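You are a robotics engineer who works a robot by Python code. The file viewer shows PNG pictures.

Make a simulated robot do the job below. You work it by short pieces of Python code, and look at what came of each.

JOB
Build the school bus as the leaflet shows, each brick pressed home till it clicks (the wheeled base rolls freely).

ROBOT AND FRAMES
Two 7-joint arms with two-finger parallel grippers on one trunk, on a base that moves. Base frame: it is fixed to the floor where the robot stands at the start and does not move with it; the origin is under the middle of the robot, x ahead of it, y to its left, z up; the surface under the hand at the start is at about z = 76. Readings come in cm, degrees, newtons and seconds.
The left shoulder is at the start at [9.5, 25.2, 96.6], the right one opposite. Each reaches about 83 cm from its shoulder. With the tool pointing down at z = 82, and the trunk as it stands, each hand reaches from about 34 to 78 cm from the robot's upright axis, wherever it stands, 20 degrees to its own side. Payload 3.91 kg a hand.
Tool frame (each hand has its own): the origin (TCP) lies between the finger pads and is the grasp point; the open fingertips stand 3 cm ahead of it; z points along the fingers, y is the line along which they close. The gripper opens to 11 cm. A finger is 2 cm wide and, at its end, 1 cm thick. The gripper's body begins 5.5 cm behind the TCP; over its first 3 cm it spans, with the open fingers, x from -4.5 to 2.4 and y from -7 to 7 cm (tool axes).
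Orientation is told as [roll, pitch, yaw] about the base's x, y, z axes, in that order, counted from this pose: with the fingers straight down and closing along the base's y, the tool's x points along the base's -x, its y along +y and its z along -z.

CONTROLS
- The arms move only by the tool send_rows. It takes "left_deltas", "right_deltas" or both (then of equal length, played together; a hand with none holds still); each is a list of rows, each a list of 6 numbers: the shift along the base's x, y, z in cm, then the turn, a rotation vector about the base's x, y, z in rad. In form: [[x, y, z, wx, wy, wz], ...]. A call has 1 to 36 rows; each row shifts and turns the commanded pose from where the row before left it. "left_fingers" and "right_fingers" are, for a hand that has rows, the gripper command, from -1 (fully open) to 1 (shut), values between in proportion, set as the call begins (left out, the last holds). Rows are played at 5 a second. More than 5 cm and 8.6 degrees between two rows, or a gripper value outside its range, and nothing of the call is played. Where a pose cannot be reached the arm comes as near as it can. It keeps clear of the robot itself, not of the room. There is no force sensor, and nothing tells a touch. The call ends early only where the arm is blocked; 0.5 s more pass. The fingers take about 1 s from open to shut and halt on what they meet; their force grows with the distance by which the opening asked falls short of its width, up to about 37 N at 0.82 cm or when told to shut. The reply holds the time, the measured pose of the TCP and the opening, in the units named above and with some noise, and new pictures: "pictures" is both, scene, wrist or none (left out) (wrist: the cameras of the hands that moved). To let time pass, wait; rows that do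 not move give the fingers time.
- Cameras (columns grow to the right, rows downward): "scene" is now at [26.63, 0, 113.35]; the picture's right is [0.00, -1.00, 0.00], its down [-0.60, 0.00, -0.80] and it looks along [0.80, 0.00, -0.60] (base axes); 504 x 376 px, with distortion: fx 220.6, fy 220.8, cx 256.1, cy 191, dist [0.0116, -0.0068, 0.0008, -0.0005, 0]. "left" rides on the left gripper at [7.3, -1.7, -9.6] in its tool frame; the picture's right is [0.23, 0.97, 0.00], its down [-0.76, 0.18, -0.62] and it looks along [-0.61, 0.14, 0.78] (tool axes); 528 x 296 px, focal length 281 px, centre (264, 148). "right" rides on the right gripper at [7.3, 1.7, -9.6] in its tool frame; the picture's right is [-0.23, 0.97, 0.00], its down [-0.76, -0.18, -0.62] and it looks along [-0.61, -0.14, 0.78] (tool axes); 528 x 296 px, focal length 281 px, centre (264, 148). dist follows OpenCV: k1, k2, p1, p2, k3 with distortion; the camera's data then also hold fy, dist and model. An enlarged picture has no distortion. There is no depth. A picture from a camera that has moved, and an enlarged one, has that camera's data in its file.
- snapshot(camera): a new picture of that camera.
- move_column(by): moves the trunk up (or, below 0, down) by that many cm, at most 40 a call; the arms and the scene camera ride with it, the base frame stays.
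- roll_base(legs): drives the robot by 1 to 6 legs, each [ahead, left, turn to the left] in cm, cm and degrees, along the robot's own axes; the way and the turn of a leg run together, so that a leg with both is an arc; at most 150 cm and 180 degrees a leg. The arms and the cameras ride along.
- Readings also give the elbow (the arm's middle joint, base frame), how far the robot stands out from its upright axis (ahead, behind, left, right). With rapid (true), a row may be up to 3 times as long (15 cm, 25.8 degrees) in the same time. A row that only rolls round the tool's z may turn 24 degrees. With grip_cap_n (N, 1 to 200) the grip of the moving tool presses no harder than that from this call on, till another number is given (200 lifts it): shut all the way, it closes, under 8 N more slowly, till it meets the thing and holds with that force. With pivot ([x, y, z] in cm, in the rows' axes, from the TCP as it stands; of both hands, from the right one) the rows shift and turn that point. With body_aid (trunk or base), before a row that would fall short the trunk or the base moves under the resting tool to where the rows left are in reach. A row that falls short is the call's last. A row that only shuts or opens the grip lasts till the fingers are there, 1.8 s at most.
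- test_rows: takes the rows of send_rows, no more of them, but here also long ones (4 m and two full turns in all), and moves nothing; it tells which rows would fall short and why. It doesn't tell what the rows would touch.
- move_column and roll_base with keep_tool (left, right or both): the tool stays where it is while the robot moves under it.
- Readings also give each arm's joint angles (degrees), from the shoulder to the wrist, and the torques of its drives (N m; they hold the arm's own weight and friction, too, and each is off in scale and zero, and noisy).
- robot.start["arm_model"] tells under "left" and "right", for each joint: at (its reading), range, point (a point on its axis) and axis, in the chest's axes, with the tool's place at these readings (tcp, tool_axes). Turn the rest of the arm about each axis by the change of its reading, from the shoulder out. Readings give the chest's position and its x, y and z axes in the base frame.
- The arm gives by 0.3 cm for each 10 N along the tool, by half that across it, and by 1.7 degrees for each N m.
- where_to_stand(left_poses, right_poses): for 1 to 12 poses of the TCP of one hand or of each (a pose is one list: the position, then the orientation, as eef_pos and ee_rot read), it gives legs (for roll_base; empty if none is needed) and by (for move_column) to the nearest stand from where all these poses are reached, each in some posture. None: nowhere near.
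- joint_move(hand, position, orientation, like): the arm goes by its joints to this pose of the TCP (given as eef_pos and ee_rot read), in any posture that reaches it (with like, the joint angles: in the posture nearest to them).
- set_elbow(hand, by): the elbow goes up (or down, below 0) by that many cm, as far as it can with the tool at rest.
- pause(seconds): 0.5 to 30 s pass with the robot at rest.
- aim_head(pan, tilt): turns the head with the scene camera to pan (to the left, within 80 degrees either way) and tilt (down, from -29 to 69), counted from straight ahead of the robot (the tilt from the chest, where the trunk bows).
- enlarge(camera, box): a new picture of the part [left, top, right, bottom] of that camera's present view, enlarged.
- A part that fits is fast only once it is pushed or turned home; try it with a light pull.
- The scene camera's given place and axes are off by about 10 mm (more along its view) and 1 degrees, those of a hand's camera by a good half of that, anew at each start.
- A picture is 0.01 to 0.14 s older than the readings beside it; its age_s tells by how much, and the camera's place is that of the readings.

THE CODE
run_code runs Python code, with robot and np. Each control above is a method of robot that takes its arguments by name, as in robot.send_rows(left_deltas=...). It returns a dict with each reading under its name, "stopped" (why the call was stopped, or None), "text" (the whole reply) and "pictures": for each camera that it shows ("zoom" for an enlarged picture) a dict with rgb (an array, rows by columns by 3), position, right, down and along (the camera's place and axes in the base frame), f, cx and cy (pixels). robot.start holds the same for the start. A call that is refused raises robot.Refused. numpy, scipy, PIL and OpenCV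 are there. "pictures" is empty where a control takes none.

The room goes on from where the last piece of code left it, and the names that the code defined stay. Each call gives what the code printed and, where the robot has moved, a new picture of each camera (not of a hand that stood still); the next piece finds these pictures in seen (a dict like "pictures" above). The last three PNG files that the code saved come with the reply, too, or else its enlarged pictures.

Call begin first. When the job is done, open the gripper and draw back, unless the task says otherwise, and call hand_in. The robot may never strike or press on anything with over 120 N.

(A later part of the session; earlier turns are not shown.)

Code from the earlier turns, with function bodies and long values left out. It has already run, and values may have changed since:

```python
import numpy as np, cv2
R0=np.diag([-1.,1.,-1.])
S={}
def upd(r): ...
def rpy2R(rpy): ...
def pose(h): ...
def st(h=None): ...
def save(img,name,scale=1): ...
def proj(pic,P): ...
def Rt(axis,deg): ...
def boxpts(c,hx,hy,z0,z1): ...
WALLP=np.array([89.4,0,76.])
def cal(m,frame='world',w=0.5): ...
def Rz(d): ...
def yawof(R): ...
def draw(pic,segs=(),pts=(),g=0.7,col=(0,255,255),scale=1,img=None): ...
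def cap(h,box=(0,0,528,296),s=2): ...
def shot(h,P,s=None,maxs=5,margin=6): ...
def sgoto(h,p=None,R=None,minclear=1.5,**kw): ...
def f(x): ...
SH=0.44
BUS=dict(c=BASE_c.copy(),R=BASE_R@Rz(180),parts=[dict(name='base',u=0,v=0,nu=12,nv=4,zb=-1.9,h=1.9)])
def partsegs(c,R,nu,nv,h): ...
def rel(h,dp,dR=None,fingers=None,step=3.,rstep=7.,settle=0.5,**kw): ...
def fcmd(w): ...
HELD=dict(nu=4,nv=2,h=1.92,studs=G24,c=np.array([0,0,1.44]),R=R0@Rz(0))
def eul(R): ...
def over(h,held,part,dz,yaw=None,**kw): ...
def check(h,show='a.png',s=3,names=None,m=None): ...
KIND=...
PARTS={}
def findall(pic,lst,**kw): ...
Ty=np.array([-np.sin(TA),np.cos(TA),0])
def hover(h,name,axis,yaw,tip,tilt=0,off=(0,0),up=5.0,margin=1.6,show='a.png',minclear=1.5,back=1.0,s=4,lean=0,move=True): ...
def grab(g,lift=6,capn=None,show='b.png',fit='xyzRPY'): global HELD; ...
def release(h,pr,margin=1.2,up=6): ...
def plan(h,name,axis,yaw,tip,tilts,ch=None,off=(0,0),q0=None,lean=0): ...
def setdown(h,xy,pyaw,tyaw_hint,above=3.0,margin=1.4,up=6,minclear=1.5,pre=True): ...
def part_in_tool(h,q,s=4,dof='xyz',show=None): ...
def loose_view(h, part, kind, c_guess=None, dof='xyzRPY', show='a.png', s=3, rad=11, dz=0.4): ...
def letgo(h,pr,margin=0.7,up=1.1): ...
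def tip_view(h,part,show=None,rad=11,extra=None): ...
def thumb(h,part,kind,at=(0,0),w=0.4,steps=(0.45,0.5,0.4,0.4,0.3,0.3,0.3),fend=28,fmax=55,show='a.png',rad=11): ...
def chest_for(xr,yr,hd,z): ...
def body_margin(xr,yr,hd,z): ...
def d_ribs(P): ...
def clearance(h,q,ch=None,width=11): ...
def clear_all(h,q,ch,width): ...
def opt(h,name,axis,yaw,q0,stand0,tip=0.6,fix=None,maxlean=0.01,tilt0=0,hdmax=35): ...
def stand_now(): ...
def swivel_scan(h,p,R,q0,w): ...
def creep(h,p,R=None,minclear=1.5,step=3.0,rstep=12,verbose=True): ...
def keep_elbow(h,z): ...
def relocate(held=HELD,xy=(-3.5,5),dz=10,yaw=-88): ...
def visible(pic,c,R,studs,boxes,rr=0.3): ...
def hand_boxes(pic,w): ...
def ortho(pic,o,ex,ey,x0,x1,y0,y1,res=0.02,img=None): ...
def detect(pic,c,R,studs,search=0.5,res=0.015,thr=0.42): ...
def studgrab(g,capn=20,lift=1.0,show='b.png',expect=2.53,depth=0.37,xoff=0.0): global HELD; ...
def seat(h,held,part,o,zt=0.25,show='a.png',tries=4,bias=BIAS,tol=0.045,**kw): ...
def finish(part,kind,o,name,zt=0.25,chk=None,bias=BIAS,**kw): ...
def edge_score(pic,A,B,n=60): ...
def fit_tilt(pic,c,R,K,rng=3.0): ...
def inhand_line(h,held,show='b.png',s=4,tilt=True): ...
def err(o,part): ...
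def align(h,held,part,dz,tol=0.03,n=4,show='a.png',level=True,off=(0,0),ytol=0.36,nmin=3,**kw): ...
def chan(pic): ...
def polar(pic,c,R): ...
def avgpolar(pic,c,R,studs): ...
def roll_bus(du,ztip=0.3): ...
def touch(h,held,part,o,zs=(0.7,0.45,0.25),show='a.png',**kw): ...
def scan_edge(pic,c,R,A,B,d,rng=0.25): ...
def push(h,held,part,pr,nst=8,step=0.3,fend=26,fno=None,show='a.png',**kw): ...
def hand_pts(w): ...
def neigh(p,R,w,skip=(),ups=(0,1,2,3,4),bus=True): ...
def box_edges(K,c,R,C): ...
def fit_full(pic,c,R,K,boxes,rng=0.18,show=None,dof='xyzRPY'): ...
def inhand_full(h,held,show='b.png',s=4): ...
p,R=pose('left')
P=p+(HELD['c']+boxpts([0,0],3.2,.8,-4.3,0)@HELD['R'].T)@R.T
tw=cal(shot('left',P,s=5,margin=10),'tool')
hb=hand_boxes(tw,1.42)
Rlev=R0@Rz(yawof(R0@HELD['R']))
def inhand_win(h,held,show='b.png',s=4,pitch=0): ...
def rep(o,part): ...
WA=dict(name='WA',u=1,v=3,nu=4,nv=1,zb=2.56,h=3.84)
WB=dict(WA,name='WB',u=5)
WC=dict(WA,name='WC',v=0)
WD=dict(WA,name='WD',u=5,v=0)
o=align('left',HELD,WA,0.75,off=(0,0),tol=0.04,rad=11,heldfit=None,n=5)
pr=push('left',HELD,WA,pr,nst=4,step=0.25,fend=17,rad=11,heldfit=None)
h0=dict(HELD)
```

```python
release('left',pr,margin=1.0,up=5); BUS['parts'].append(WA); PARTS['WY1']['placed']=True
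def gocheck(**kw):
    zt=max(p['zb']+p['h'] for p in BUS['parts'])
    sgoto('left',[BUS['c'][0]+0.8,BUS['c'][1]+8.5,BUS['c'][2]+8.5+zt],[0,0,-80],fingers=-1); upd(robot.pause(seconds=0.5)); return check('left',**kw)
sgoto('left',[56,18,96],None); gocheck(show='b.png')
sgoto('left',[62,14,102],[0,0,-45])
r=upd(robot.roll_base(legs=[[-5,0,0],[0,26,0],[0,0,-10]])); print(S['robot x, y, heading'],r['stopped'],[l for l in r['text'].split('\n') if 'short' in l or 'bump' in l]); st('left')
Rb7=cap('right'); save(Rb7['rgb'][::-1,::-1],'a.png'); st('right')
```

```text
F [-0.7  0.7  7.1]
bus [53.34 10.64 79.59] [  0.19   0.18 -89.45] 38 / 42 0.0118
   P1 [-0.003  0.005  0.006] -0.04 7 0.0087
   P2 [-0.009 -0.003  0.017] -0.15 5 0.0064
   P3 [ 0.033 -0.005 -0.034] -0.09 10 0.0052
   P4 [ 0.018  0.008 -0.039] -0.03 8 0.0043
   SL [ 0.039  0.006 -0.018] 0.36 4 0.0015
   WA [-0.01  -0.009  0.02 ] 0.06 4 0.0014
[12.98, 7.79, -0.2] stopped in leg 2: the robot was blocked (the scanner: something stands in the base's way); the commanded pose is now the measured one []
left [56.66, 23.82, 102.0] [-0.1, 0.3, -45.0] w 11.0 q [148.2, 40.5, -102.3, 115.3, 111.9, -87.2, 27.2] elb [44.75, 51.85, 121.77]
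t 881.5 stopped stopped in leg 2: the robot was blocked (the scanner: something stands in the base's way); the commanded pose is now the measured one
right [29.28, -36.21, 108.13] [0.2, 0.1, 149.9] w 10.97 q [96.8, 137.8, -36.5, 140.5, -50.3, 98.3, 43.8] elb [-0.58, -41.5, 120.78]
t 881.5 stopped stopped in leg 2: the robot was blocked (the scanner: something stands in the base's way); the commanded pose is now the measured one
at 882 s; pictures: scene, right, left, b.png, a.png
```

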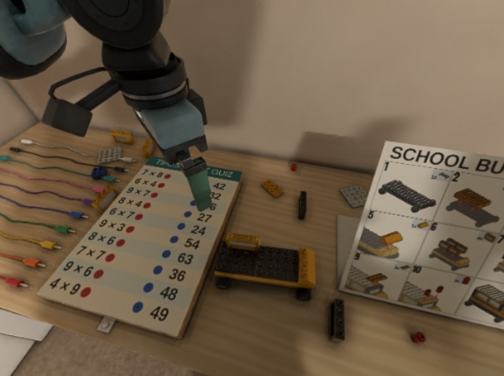

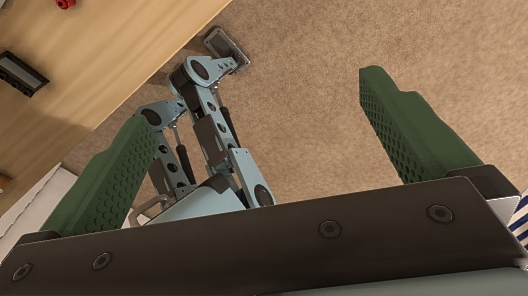

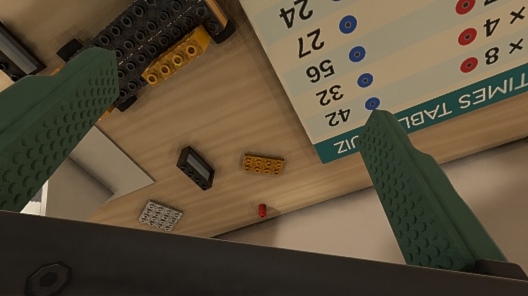

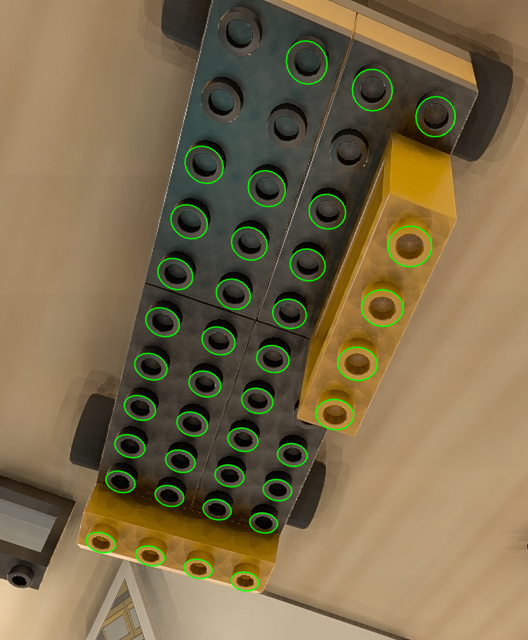

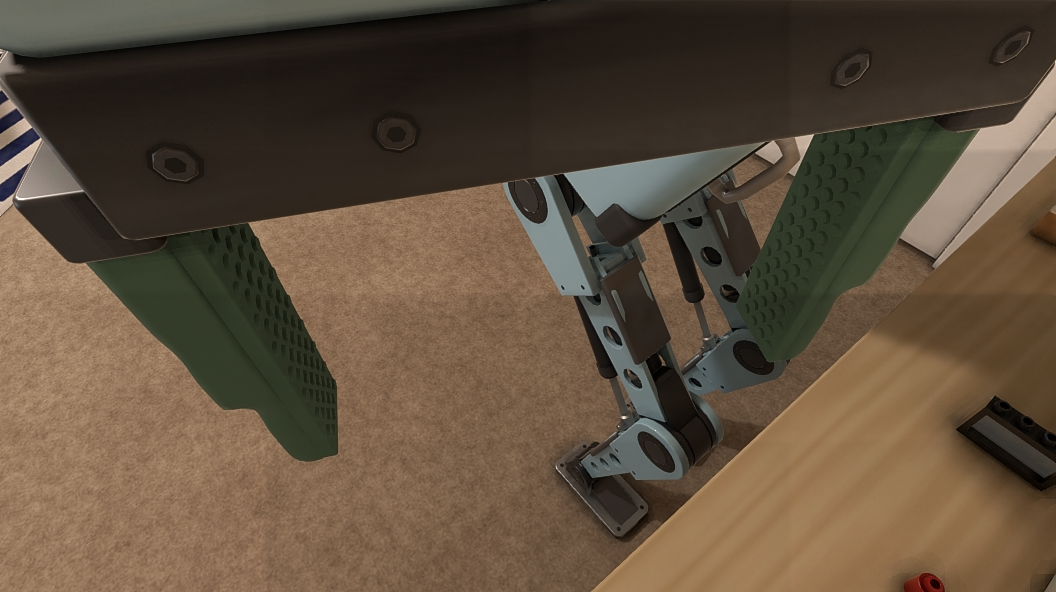

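```python
def roll(legs):
    r=upd(robot.roll_base(legs=legs)); print(S['robot x, y, heading'],r['stopped'],[l for l in r['text'].split('\n') if 'short' in l or 'bump' in l]); return r
r=roll([[-8,0,0],[0,31,0]])
if not r['stopped']: r=roll([[0,0,-25]])
st('left'); upd(robot.aim_head(pan=15,tilt=45)); print(body_margin(*stand_now()),body_margin(12,39,-25,110.5))
```

```text
[5.25, 38.71, -0.2] None []
[5.13, 38.78, -25.3] None []
left [51.65, 34.7, 101.9] [-0.1, 0.4, -70.0] w 11.0 q [148.2, 40.4, -102.3, 115.2, 111.9, -87.2, 27.2] elb [53.08, 65.68, 121.45]
t 887.3 stopped None
22.198649815770406 16.818006514900073
at 888 s; pictures: scene, right, left
```

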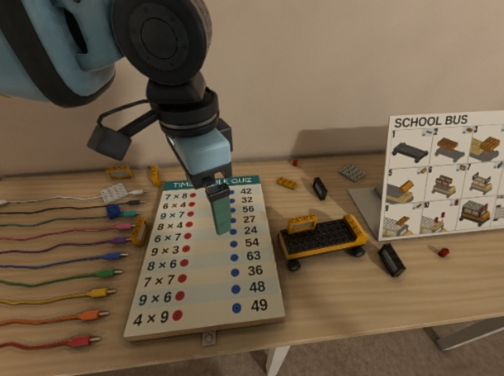

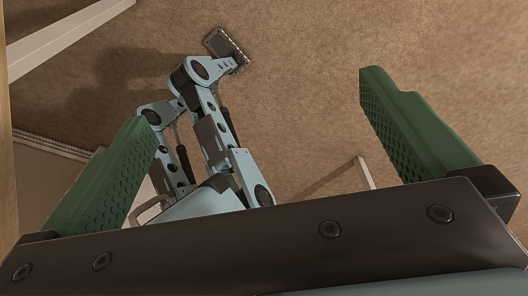

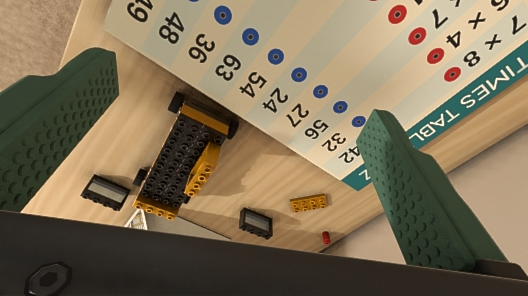

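```python
r=roll([[5.7,4.35,0]]); print(S['chest position'])
plan('left','WY4','v',-8,2.3,(0,)); plan('left','WY2','v',6.7,2.0,(-10,-15,-20)); plan('left','WY3','u',-3,1.9,(-18,-22,-26)); plan('left','W2','u',-63,0.1,(0,)); plan('left','W2','v',26,0.1,(0,))
sgoto('left',[72,56,95],[0,0,-10]); upd(robot.pause(seconds=0.5)); st('left')
V5=cal(shot('left',boxpts([86,60],8,11,76,80.3),s=3)); findall(V5,[('WY2','WIN',(87.4,53.1)),('WY3','WIN',(91,64.3)),('W2','W',(83.3,64.9))],rad=1.2)
segs=[[WALLP+Ty*t+[0,0,-0.08] for t in(45,80)]]
for n in('WY2','WY3','W2'):
    q=PARTS[n]; K=KIND[q['kind']]; segs+=partsegs(q['c'],q['R'],K['nu'],K['nv'],K['h'])
save(draw(V5,segs)[::-1,::-1],'a.png')
```

```text
[12.39, 39.86, -25.0] None []
[17.4, 37.85, 110.32]
WY4 v 0 [65.4 54.1 81.2] [ 0.  0. -8.] [ 99.  72. -82. 120.  78. -82.  66.] e 0.0 [(52.27, 'body'), (23.01, 'wrist')]
WY2 v -10 [87. 53. 81.] [  0. -10.   7.] [104.  51. -81.  72.  73. -78.  53.] e 0.0 [(54.79, 'cam'), (2.27, 'body')]
WY2 v -15 [86.8 53.  81.1] [  0. -15.   7.] [102.  53. -79.  78.  68. -76.  58.] e 0.0 [(54.52, 'cam'), (3.12, 'body')]
WY2 v -20 [86.6 53.  81.1] [  0. -20.   7.] [100.  55. -77.  83.  61. -74.  62.] e 0.0 [(54.25, 'wrist'), (3.97, 'body')]
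WY3 u -18 [90.2 64.3 81. ] [  0. -18.  -3.] [ 97.  62. -72.  70.  72. -68.  31.] e 0.0 [(66.94, 'body'), (1.97, 'body')]
WY3 u -22 [90.  64.3 81. ] [ -0. -22.  -3.] [ 94.  64. -69.  75.  68. -65.  35.] e 0.0 [(66.78, 'body'), (2.66, 'body')]
WY3 u -26 [89.9 64.3 81. ] [  0. -26.  -3.] [ 93.  66. -70.  79.  65. -61.  39.] e 0.0 [(66.64, 'body'), (2.72, 'finger')]
W2 u 0 [83.3 64.9 79. ] [  0.   0. -63.] [ 99.  64. -79.  73.  84. -80. -30.] e 0.0 [(65.97, 'body'), (3.55, 'body')]
W2 v 0 [83.3 64.9 79. ] [ 0.  0. 27.] [ 99.  64. -79.  73.  84. -80.  60.] e 0.0 [(64.02, 'cam'), (4.38, 'body')]
left [71.96, 55.94, 94.98] [0.3, -0.1, -9.8] w 11.0 q [147.7, 69.4, -114.3, 107.9, 99.0, -88.5, 51.7] elb [54.45, 81.72, 114.45]
t 892.6 stopped None
WY2 [87.19 52.86 80.2 ] 7.0 4 0.0052 0.94
WY3 [90.96 64.48 80.2 ] 87.0 4 0.0075 0.94
W2 [83.23 65.08 77.  ] 26.7 16 0.0073 0.89
at 893 s; pictures: scene, right, left, a.png
```

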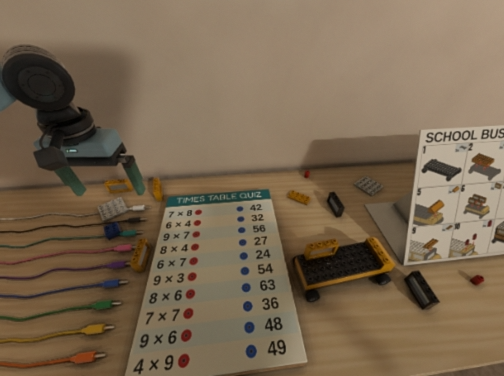

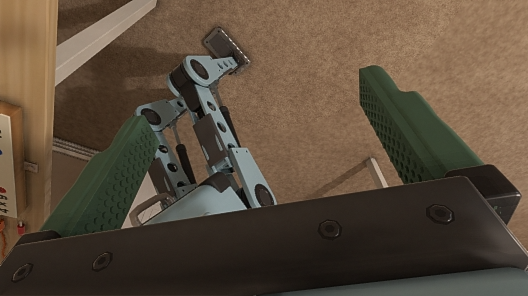

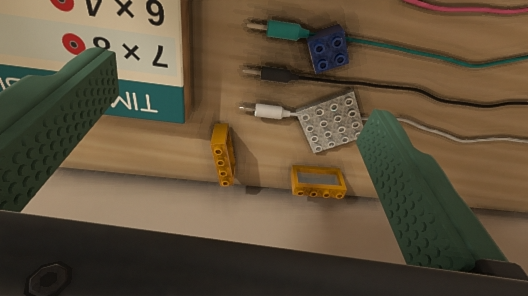

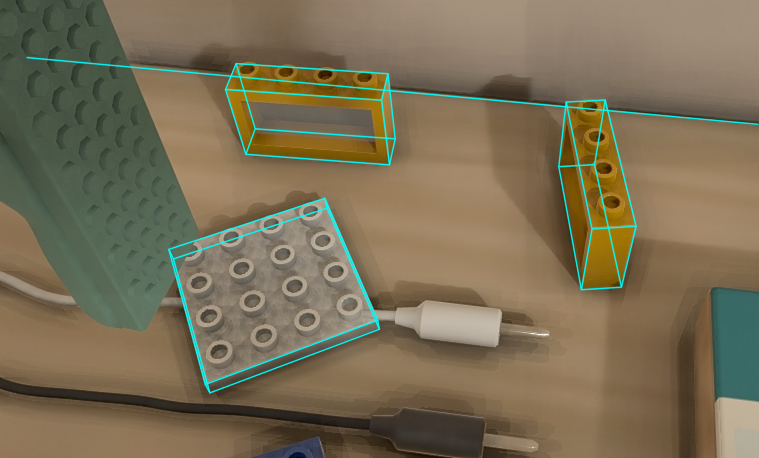

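```python
sgoto('left',[65,54,91],[0,0,-8],fingers=fcmd(2.9))
g=hover('left','WY4','v',-8,2.4,up=4,margin=1.2,back=0.8); print(neigh(g['p'],g['R'],S['left_grip_width']))
```

```text
WY4 at [65.29 54.06 80.23] 172.19 4 / 4 0.0024 moved [-0.09 -0.03  0.03]
path [(52.24, 'body'), (23.1, 'wrist')]
{'WY4': 0.53, 'quiz': 0.86}
at 895 s; pictures: scene, left, a.png
```

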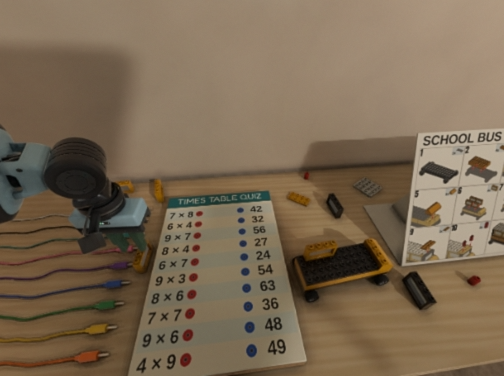

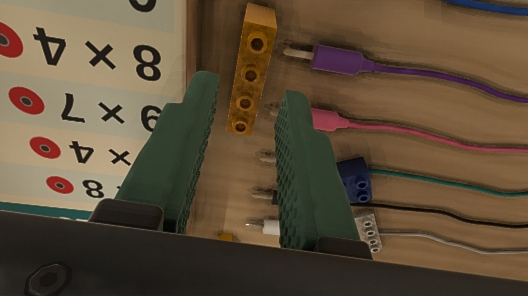

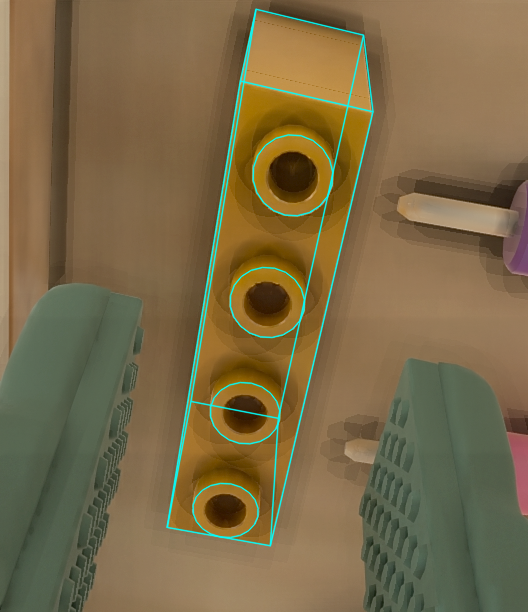

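```python
grab(g,lift=8,fit=None); HELD['R']=HELD['R']@Rz(-0.7); inhand_win('left',HELD,show=None)
sgoto('left',[62,28,94],[0,0,-60]); inhand_win('left',HELD,show='b.png')
over('left',HELD,WB,5.3,yaw=-90); upd(robot.pause(seconds=0.5)); st('left')
o=align('left',HELD,WB,4.8,off=(0.4,0),tol=0.12,rad=11,heldfit=None,n=4)
rel('left',[0,0,-3.2],step=0.7)
o=align('left',HELD,WB,0.7,off=(0.13,0.01),tol=0.06,rad=11,heldfit=None,n=4)
```

```text
grip 1.45 expected 1.56
inhand win [-0.157  0.009  1.146] shift [-0.16  0.01  0.03] [0.43 0.   0.04] {'n': 4, 'ne': 16, 'no': 18, 'rs': 0.0145} bottom edge [(0.01, 0.24), (-0.145, 0.14)]
inhand win [-0.17   0.006  1.168] shift [-0.02 -0.    0.02] [-0.29  0.    0.01] {'n': 4, 'ne': 17, 'no': 18, 'rs': 0.0097} bottom edge [(0.015, 0.17), (-0.115, 0.12)]
left [55.97, 9.33, 92.29] [0.1, 0.1, -88.8] w 1.45 q [128.2, -6.4, -99.2, 65.9, 101.5, -84.4, 7.3] elb [56.23, 40.13, 113.89]
t 904.4 stopped None
err [-0.235 -0.099  5.097] rpy [-0.03  0.09  0.08] | bus [53.63 10.57 79.59] -89.58 12 / 12 0.0122 | held [-0.15  0.01  1.17] 
err [ 0.397 -0.039  4.79 ] rpy [0.01 0.12 0.01] | bus [53.5  10.62 79.58] -89.46 11 / 11 0.0078 | held [-0.15  0.01  1.17] 
err [ 0.373 -0.108  1.609] rpy [-0.01  0.09  0.01] | bus [53.57 10.54 79.6 ] -89.46 10 / 10 0.0077 | held [-0.15  0.01  1.17] 
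err [ 0.112 -0.003  0.737] rpy [-0.03  0.13 -0.03] | bus [53.6  10.48 79.51] -89.37 11 / 11 0.009 | held [-0.15  0.01  1.17]
at 909 s; pictures: scene, left, b.png, a.png
```

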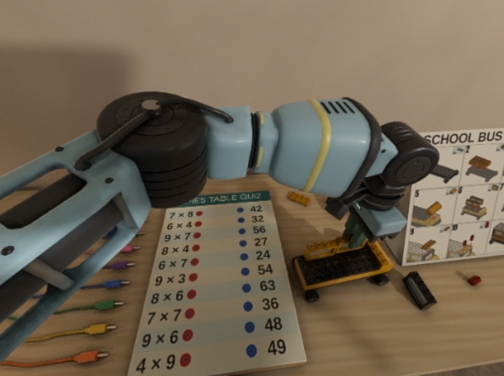

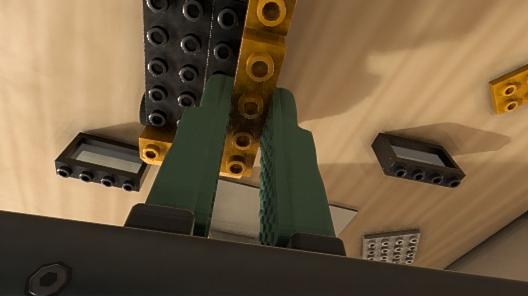

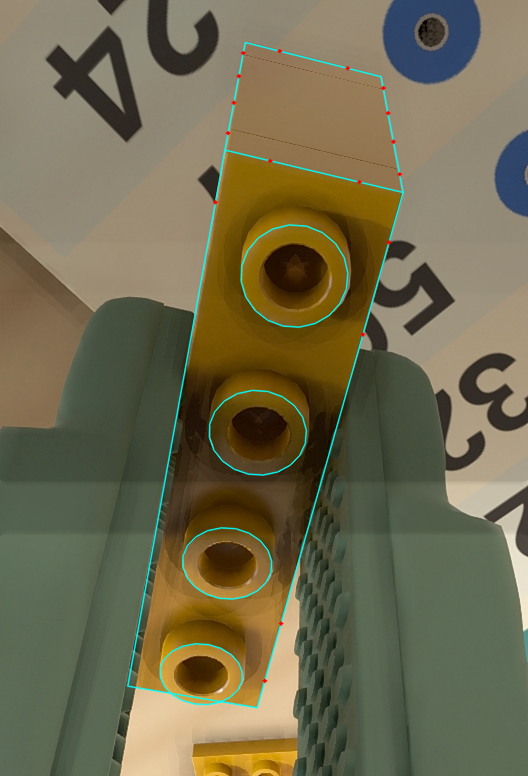

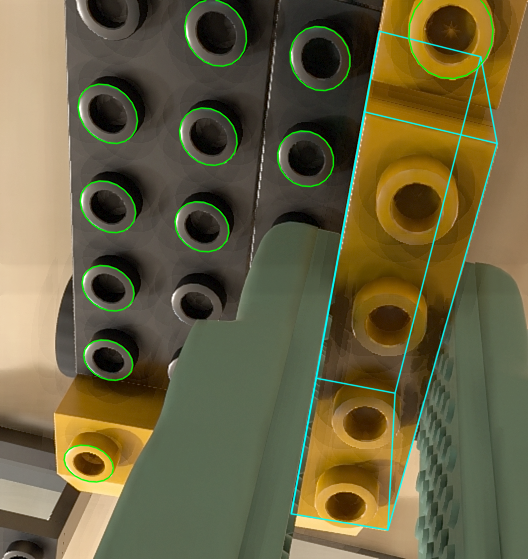

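```python
o=align('left',HELD,WB,0.58,off=(0.035,0.01),tol=0.04,rad=11,heldfit=None,n=5,show=None)
pr=touch('left',HELD,WB,o,zs=(0.35,0.15),rad=11,heldfit=None,show=None)
if pr['e'][2]<0.42:
    pr=push('left',HELD,WB,pr,nst=4,step=0.25,fend=17,rad=11,heldfit=None)
    if pr['ok']:
        release('left',pr,margin=1.0,up=5); BUS['parts'].append(WB); PARTS['WY4']['placed']=True; gocheck(show='b.png',names=['WA','WB','P3','SL'])
```

```text
err [ 0.109 -0.002  0.741] rpy [-0.03  0.13 -0.  ] | bus [53.6  10.48 79.51] -89.4 11 / 11 0.0085 | held [-0.15  0.01  1.17] 
err [0.009 0.032 0.596] rpy [-0.01  0.08 -0.01] | bus [53.45 10.5  79.59] -89.41 11 / 11 0.0074 | held [-0.15  0.01  1.17] 
cmd 0.35 F [ 1.8 -2.  -0.6] err [0.018 0.023 0.354] rpy [-0.03  0.08  0.02] | bus [53.52 10.49 79.5 ] -89.49 11 / 11 0.0073 | held [-0.15  0.01  1.17] 
cmd 0.15 F [ 0.7 -0.2  4.2] err [0.016 0.025 0.297] rpy [ 0.03 -0.    0.02] | bus [53.41 10.44 79.52] -89.45 11 / 11 0.0079 | held [-0.15  0.01  1.17] 
cmd -0.1 F [ 0.8 -1.2  8.6] err [0.02  0.022 0.26 ] rpy [-0.01 -0.1   0.02] | bus [53.41 10.43 79.53] -89.45 11 / 11 0.0074 | held [-0.15  0.01  1.17] 
cmd -0.35 F [ 1.3 -1.6  8.4] err [0.02  0.024 0.045] rpy [-0.01 -0.1   0.01] | bus [53.64 10.49 79.63] -89.47 12 / 12 0.0115 | held [-0.15  0.01  1.17] 
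cmd -0.6 F [ 0.1 -0.5 14.2] err [ 0.02   0.023 -0.026] rpy [ 0.02 -0.08  0.01] | bus [53.53 10.5  79.63] -89.37 12 / 12 0.0124 | held [-0.15  0.01  1.17] 
cmd -0.85 F [ 0.6 -1.8 18.7] err [ 0.022  0.022 -0.034] rpy [ 0.   -0.08  0.02] | bus [53.55 10.36 79.69] -89.51 12 / 12 0.0128 | held [-0.15  0.01  1.17] 
F [ 2.4 -3.   1.7]
bus [53.42 10.54 79.67] [-4.000e-02  1.000e-01 -8.944e+01] 42 / 42 0.0131
   P3 [ 0.017 -0.003 -0.023] -0.02 10 0.0032
   SL [-0.004  0.001  0.022] 0.1 3 0.0006
   WA [-0.003 -0.022  0.018] 0.09 4 0.0008
   WB [ 0.016  0.013 -0.016] -0.19 4 0.0008
at 923 s; pictures: scene, left, a.png, b.png
```

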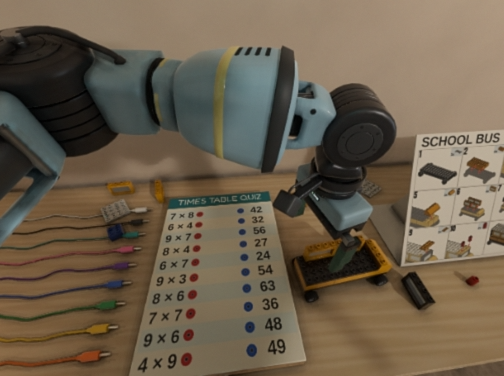

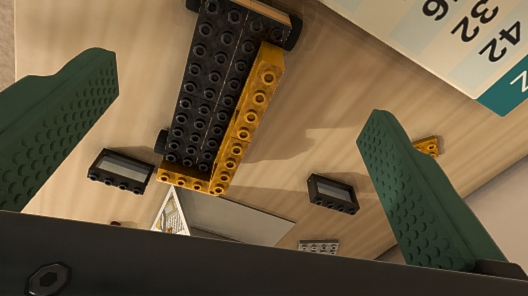

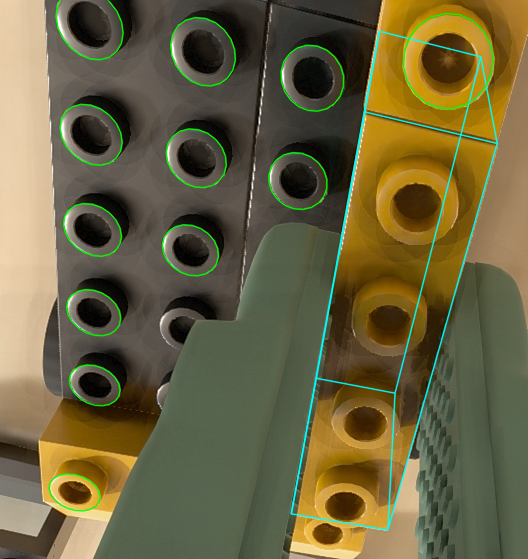

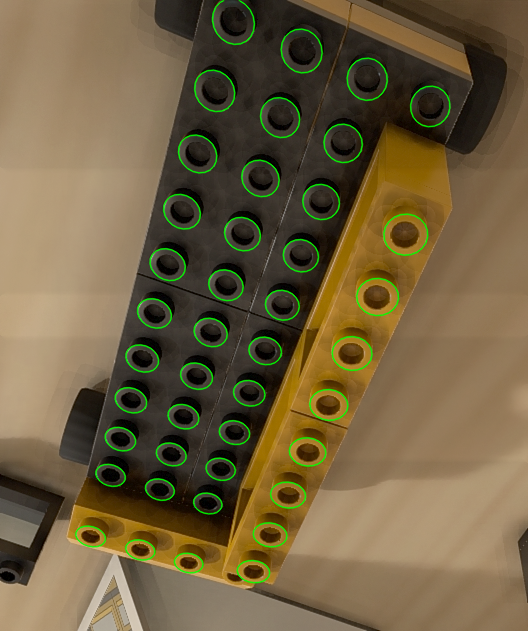

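```python
sgoto('left',[76,46,94],[0,-10,-10],fingers=fcmd(2.9))
g=hover('left','WY2','v',7,2.2,tilt=-12,up=4,margin=1.2,back=1.0); print(neigh(g['p'],g['R'],S['left_grip_width']))
```

```text
WY2 at [87.11 53.02 80.33] 6.94 4 / 4 0.0033 moved [-0.07  0.17  0.13]
path [(53.89, 'cam'), (2.9, 'body')]
{'WY2': 0.57}
at 928 s; pictures: scene, left, a.png
```

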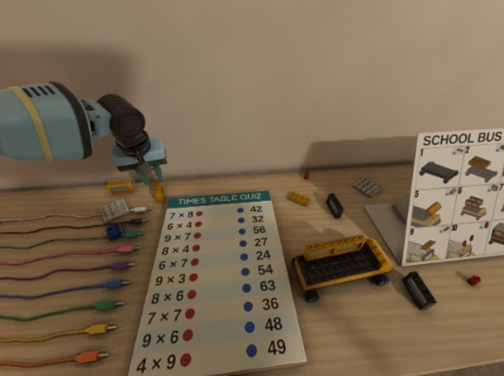

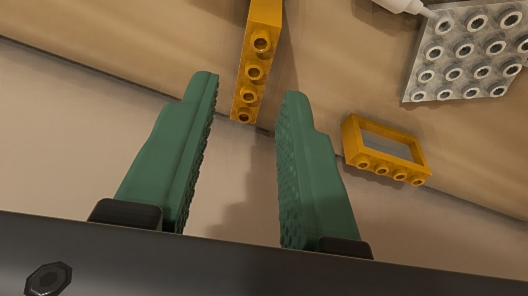

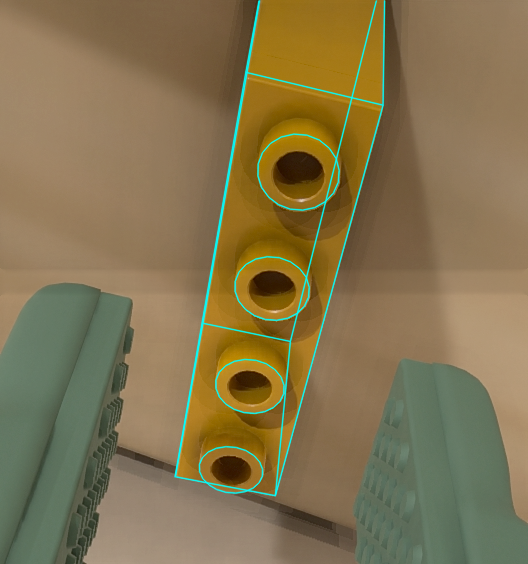

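```python
grab(g,lift=7,fit='xyzY',show=None)
sgoto('left',[76,30,90],None)
setdown('left',(69.0,13.5),0,0,up=5,margin=1.3)
g=hover('left','WY2','v',0,2.3,up=4,margin=1.3,back=0.8); print(neigh(g['p'],g['R'],S['left_grip_width']))
grab(g,lift=9,fit=None); HELD['R']=HELD['R']@Rz(-0.7); inhand_win('left',HELD,show='b.png')
sgoto('left',[62,15,93],[0,0,-45])
over('left',HELD,WC,5.0,yaw=-90); upd(robot.pause(seconds=0.5)); st('left')
o=align('left',HELD,WC,2.5,off=(0,0),tol=0.15,rad=11,heldfit=None,n=3)
o=align('left',HELD,WC,0.62,off=(0.025,0.01),tol=0.04,rad=11,heldfit=None,n=5)
```

```text
grip 1.43 expected 1.56
inhand [-0.517 -0.005  1.104] [-0.13 12.   -0.64] 4 / 4 0.0017
  shift [-0.23 -0.01 -0.04] [ 0.    0.   -0.63]
setdown F [-0.3  0.4  6.5]
WY2 at [68.91 13.62 80.24] -0.35 4 / 4 0.0035 moved [-0.09  0.12  0.04]
path [(12.58, 'body'), (16.07, 'wrist')]
{'WY2': 0.62}
grip 1.47 expected 1.56
inhand win [0.084 0.009 0.974] shift [ 0.08  0.01 -0.05] [-0.5  -0.    0.21] {'n': 4, 'ne': 12, 'no': 16, 'rs': 0.0046} bottom edge [(0.01, 0.38)]
left [51.14, 15.39, 92.16] [0.5, 0.2, -89.0] w 1.47 q [126.7, 3.6, -94.1, 90.3, 96.0, -86.7, 22.5] elb [59.3, 44.7, 112.93]
t 951.5 stopped None
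err [-0.202  0.051  5.15 ] rpy [-0.05  0.22  0.29] | bus [53.44 10.52 79.59] -89.77 7 / 7 0.0156 | held [0.09 0.01 0.97] 
err [ 0.07  -0.071  2.529] rpy [-0.01  0.23  0.18] | bus [53.43 10.41 79.51] -89.63 10 / 10 0.0218 | held [0.09 0.01 0.97] 
err [ 0.07  -0.07   2.528] rpy [-0.01  0.23  0.18] | bus [53.43 10.41 79.51] -89.63 10 / 10 0.0215 | held [0.09 0.01 0.97] 
err [-0.009  0.049  0.606] rpy [-0.04  0.22  0.15] | bus [53.44 10.44 79.48] -89.56 11 / 12 0.0193 | held [0.09 0.01 0.97]
at 955 s; pictures: scene, left, b.png, a.png
```

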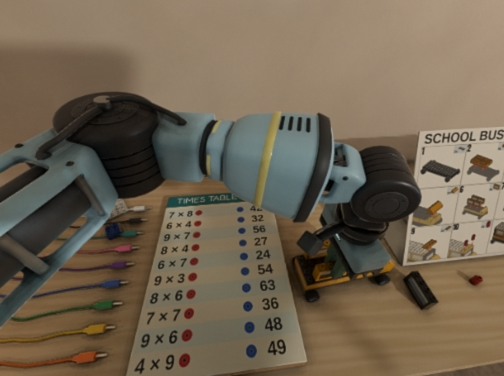

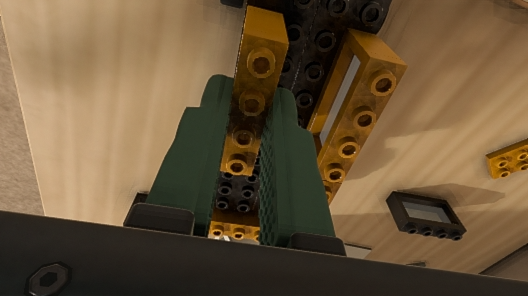

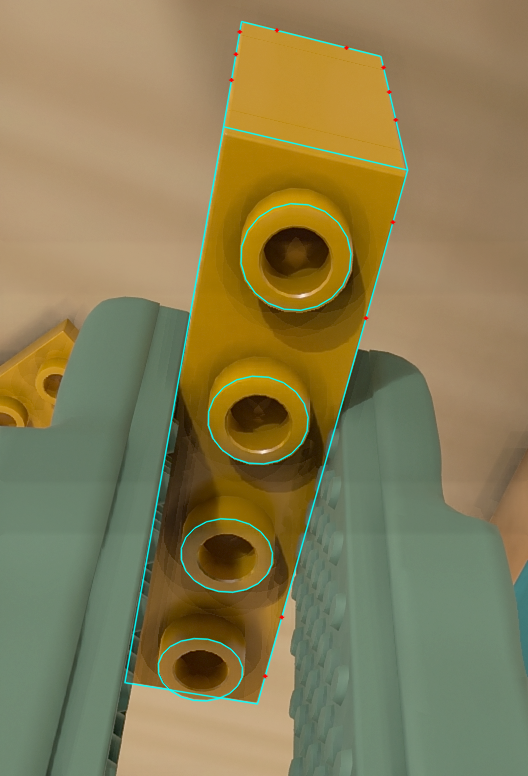

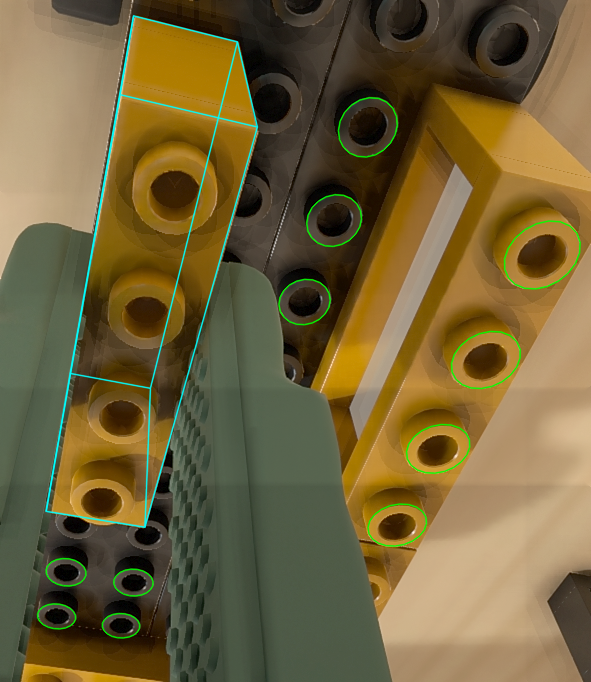

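```python
pr=touch('left',HELD,WC,o,zs=(0.35,0.15),rad=11,heldfit=None,show=None)
pr=push('left',HELD,WC,pr,nst=4,step=0.25,fend=17,rad=11,heldfit=None,show='c.png')
if pr['ok']:
    release('left',pr,margin=1.0,up=5); BUS['parts'].append(WC); PARTS['WY2']['placed']=True; gocheck(show='b.png',names=['WA','WB','WC','P3','SL'])
    sgoto('left',[78,56,95],[0,-18,-10])
    g=hover('left','WY3','u',-3,1.9,tilt=-22,up=4.5,margin=1.4); print(neigh(g['p'],g['R'],S['left_grip_width']))
```

```text
cmd 0.35 F [-0.9 -0.8  0.7] err [ 0.016 -0.012  0.417] rpy [-0.11  0.18  0.25] | bus [53.5  10.46 79.61] -89.7 11 / 14 0.0191 | held [0.09 0.01 0.97] 
cmd 0.15 F [ 0.1 -1.7  3.3] err [ 0.023 -0.011  0.358] rpy [-0.02  0.04  0.29] | bus [53.5  10.45 79.63] -89.61 12 / 14 0.0214 | held [0.09 0.01 0.97] 
cmd -0.1 F [ 0.  -1.1  9.9] err [ 0.027 -0.009  0.296] rpy [ 0.01 -0.1   0.27] | bus [53.49 10.49 79.55] -89.6 10 / 14 0.0138 | held [0.09 0.01 0.97] 
cmd -0.35 F [ 0.2 -0.8  9.5] err [ 0.019 -0.013  0.062] rpy [0.06 0.03 0.29] | bus [53.4  10.45 79.59] -89.63 11 / 15 0.0165 | held [0.09 0.01 0.97] 
cmd -0.6 F [-0.  -0.5 14.4] err [ 0.01  -0.021  0.055] rpy [ 0.06 -0.16  0.35] | bus [53.45 10.42 79.54] -89.75 11 / 15 0.0181 | held [0.09 0.01 0.97] 
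cmd -0.85 F [-1.3 -0.4 17.9] err [ 0.012 -0.017  0.041] rpy [-0.05 -0.31  0.33] | bus [53.36 10.41 79.53] -89.69 12 / 15 0.0202 | held [0.09 0.01 0.97] 
F [-1.  -2.6  2.2]
bus [53.44 10.53 79.63] [ -0.12   0.27 -89.8 ] 38 / 40 0.0124
   P3 [ 0.014  0.001 -0.017] -0.0 8 0.0031
   SL [ 0.023 -0.004 -0.007] 0.03 3 0.0032
   WA [-0.012 -0.033  0.024] 0.11 4 0.0007
   WB [ 0.01  0.   -0.01] -0.26 4 0.0024
   WC [ 0.015  0.003 -0.007] -0.07 4 0.0011
WY3 at [90.75 64.64 80.23] 86.58 4 / 4 0.0027 moved [-0.21  0.16  0.03]
path [(66.44, 'body'), (2.96, 'body')]
{'WY3': 0.68}
at 972 s; pictures: scene, left, c.png, b.png, a.png
```

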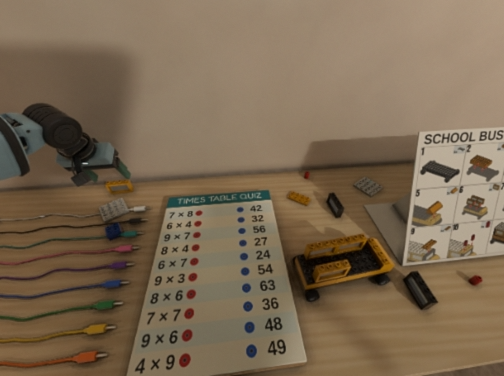

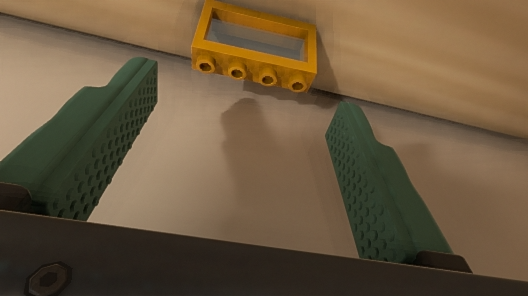

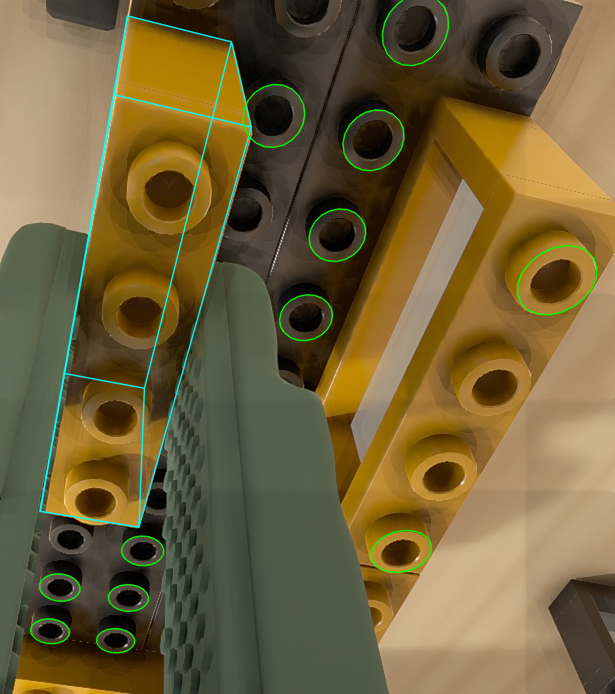

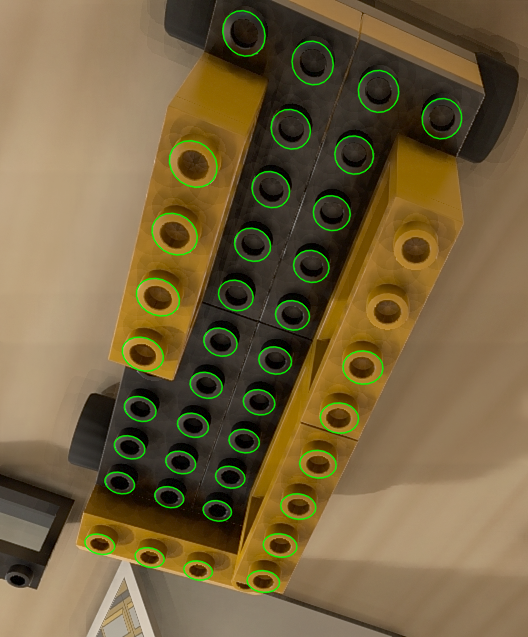

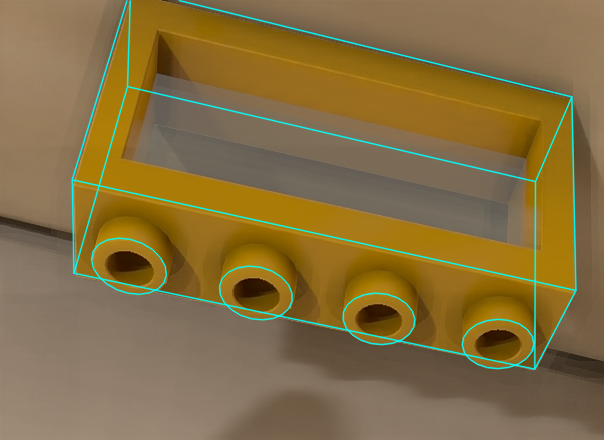

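```python
grab(g,lift=6,fit=None); inhand_line('left',HELD,show=None)
sgoto('left',[80,50,90],None); sgoto('left',[74,26,89],rpy2R([0,0,-70])@Rt([0,1,0],-22))
setdown('left',(69.0,13.5),0,-90,up=6.5)
sgoto('left',[68,13.5,89],[0,0,-45])
g=hover('left','WY3','v',0,2.3,up=4,margin=1.3,back=0.8); print(neigh(g['p'],g['R'],S['left_grip_width']))
grab(g,lift=11,fit=None); HELD['R']=HELD['R']@Rz(-0.6); inhand_win('left',HELD,show='b.png')
sgoto('left',[62,12,93.5],[0,0,-45])
over('left',HELD,WD,5.4,yaw=-90); upd(robot.pause(seconds=0.5)); st('left')
o=align('left',HELD,WD,4.8,off=(0.4,0),tol=0.12,rad=11,heldfit=None,n=4)
rel('left',[0,0,-3.2],step=0.7)
o=align('left',HELD,WD,0.7,off=(0.13,0.0),tol=0.06,rad=11,heldfit=None,n=4)
```

```text
grip 6.29 expected 6.36
inhand [-0.527 -0.006  1.165] shift [ 0.05 -0.01  0.09] [ 0.1  -0.63  1.  ] 4 0.0048 tilt [np.float64(0.1), np.float32(0.895), np.float32(0.211)]
setdown F [ 2.5 -2.   2.4]
WY3 at [69.09 13.65 80.24] -0.69 4 / 4 0.0029 moved [0.09 0.15 0.04]
path [(12.56, 'body'), (15.89, 'wrist')]
{'WY3': 0.64}
grip 1.44 expected 1.56
inhand win [-0.09   0.015  0.989] shift [-0.09  0.01 -0.03] [-0.22 -0.   -0.67] {'n': 4, 'ne': 16, 'no': 18, 'rs': 0.026} bottom edge [(0.03, 0.34)]
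left [50.97, 9.17, 92.24] [0.3, -0.2, -88.6] w 1.44 q [125.9, -7.3, -95.5, 73.1, 97.3, -85.6, 16.6] elb [56.17, 39.66, 113.4]
t 1002.7 stopped None
err [-0.3   -0.252  5.31 ] rpy [ 0.13 -0.2   0.2 ] | bus [53.65 10.41 79.56] -90.0 9 / 9 0.0163 | held [-0.06  0.02  0.99] 
err [0.44  0.052 4.798] rpy [ 0.12 -0.22  0.23] | bus [53.65 10.37 79.6 ] -89.98 9 / 9 0.0149 | held [-0.06  0.02  0.99] 
err [0.424 0.08  1.6  ] rpy [ 0.12 -0.25  0.35] | bus [53.64 10.4  79.67] -90.14 9 / 9 0.0153 | held [-0.06  0.02  0.99] 
err [0.191 0.011 0.762] rpy [ 0.11 -0.24 -0.14] | bus [53.59 10.38 79.59] -90.05 8 / 8 0.0141 | held [-0.06  0.02  0.99] 
err [0.187 0.014 0.66 ] rpy [ 0.11 -0.2  -0.09] | bus [53.59 10.39 79.63] -90.09 8 / 8 0.0147 | held [-0.06  0.02  0.99]
at 1009 s; pictures: scene, left, b.png, a.png
```

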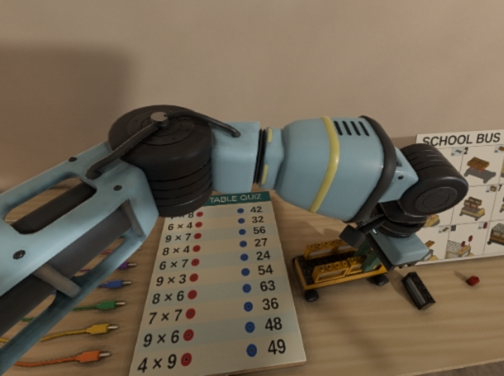

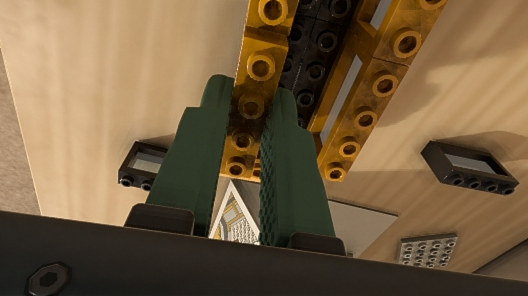

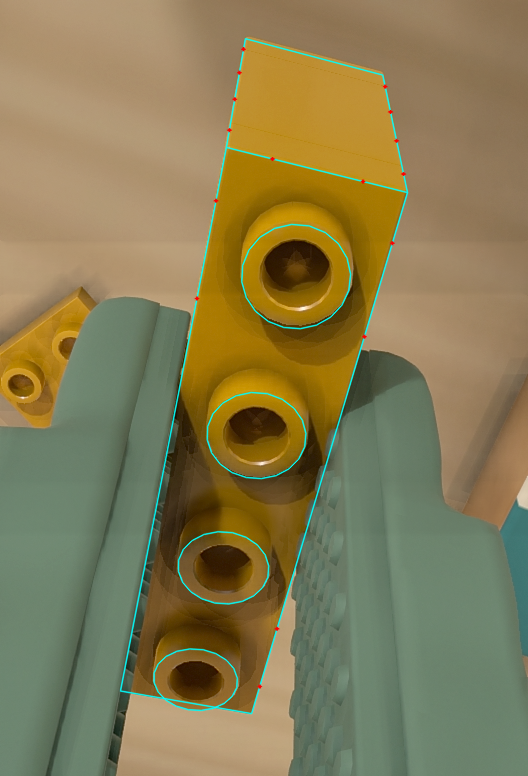

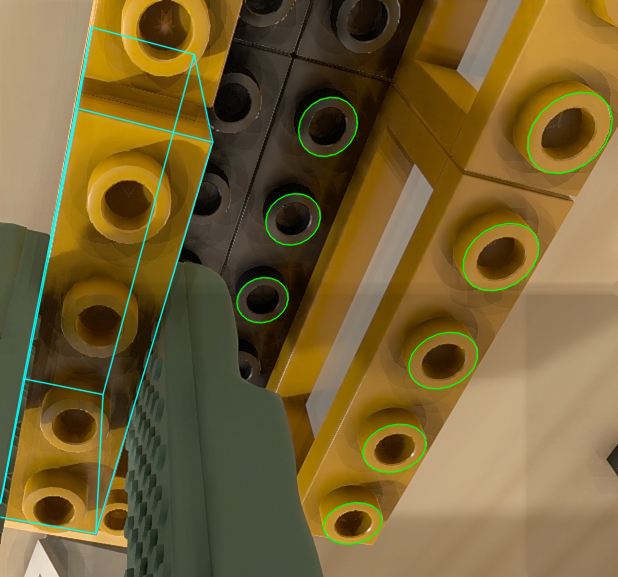

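```python
o=align('left',HELD,WD,0.58,off=(0.03,-0.005),tol=0.04,rad=11,heldfit=None,n=5,show=None)
pr=touch('left',HELD,WD,o,zs=(0.35,0.15),rad=11,heldfit=None,show=None)
pr=push('left',HELD,WD,pr,nst=4,step=0.25,fend=17,rad=11,heldfit=None)
if pr['ok']:
    release('left',pr,margin=1.0,up=5); BUS['parts'].append(WD); PARTS['WY3']['placed']=True; gocheck(show='b.png',names=['WA','WB','WC','WD','P3','SL'])
```

```text
err [0.186 0.014 0.662] rpy [ 0.11 -0.2  -0.1 ] | bus [53.59 10.39 79.63] -90.08 8 / 8 0.0148 | held [-0.06  0.02  0.99] 
err [ 0.03  -0.056  0.548] rpy [ 0.11 -0.23 -0.32] | bus [53.59 10.43 79.7 ] -89.88 9 / 10 0.0145 | held [-0.06  0.02  0.99] 
err [0.027 0.076 0.544] rpy [ 0.08 -0.18 -0.27] | bus [53.53 10.55 79.58] -89.9 9 / 10 0.0163 | held [-0.06  0.02  0.99] 
err [ 0.054 -0.102  0.69 ] rpy [ 0.08 -0.2  -0.3 ] | bus [53.64 10.54 79.59] -89.88 9 / 10 0.0151 | held [-0.06  0.02  0.99] 
err [0.073 0.001 0.576] rpy [ 0.11 -0.24 -0.3 ] | bus [53.61 10.5  79.65] -89.86 9 / 10 0.0146 | held [-0.06  0.02  0.99] 
cmd 0.35 F [ 0.4 -0.5 -0.3] err [0.039 0.001 0.326] rpy [ 0.12 -0.18 -0.26] | bus [53.63 10.61 79.64] -90.0 9 / 10 0.0161 | held [-0.06  0.02  0.99] 
cmd 0.15 F [-0.3 -0.5  3.7] err [0.04  0.006 0.261] rpy [ 0.19 -0.19 -0.21] | bus [53.56 10.63 79.65] -89.97 9 / 10 0.0167 | held [-0.06  0.02  0.99] 
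cmd -0.1 F [0.  0.  8.8] err [0.039 0.005 0.225] rpy [ 0.2  -0.27 -0.23] | bus [53.56 10.59 79.65] -89.94 9 / 10 0.0159 | held [-0.06  0.02  0.99] 
cmd -0.35 F [-0.6  0.5  8.3] err [ 0.038  0.005 -0.007] rpy [ 0.18 -0.43 -0.32] | bus [53.51 10.43 79.58] -89.88 9 / 10 0.0149 | held [-0.06  0.02  0.99] 
cmd -0.6 F [ 0.8 -1.6 12. ] err [ 0.036  0.003 -0.043] rpy [ 0.18 -0.43 -0.35] | bus [53.51 10.43 79.58] -89.85 9 / 10 0.015 | held [-0.06  0.02  0.99] 
cmd -0.85 F [ 0.1  0.2 18. ] err [ 0.064  0.01  -0.086] rpy [ 0.17 -0.24 -0.28] | bus [53.54 10.43 79.67] -89.89 9 / 10 0.0164 | held [-0.06  0.02  0.99] 
cmd -1.1 F [ 0.  -0.5 23.4] err [ 0.072  0.009 -0.088] rpy [ 0.18 -0.37 -0.3 ] | bus [53.54 10.42 79.68] -89.81 9 / 10 0.0158 | held [-0.06  0.02  0.99] 
F [-0.8  1.4  5.1]
bus [53.37 10.53 79.57] [ -0.12   0.21 -89.87] 39 / 40 0.0148
   P3 [ 0.015  0.001 -0.014] 0.07 5 0.0057
   WA [-0.006 -0.025  0.013] 0.15 4 0.0014
   WB [ 0.009  0.007 -0.013] -0.12 4 0.0024
   WC [ 0.019  0.007 -0.008] -0.1 4 0.001
   WD [ 0.024 -0.016 -0.021] 0.05 4 0.0008
at 1027 s; pictures: scene, left, a.png, b.png
```

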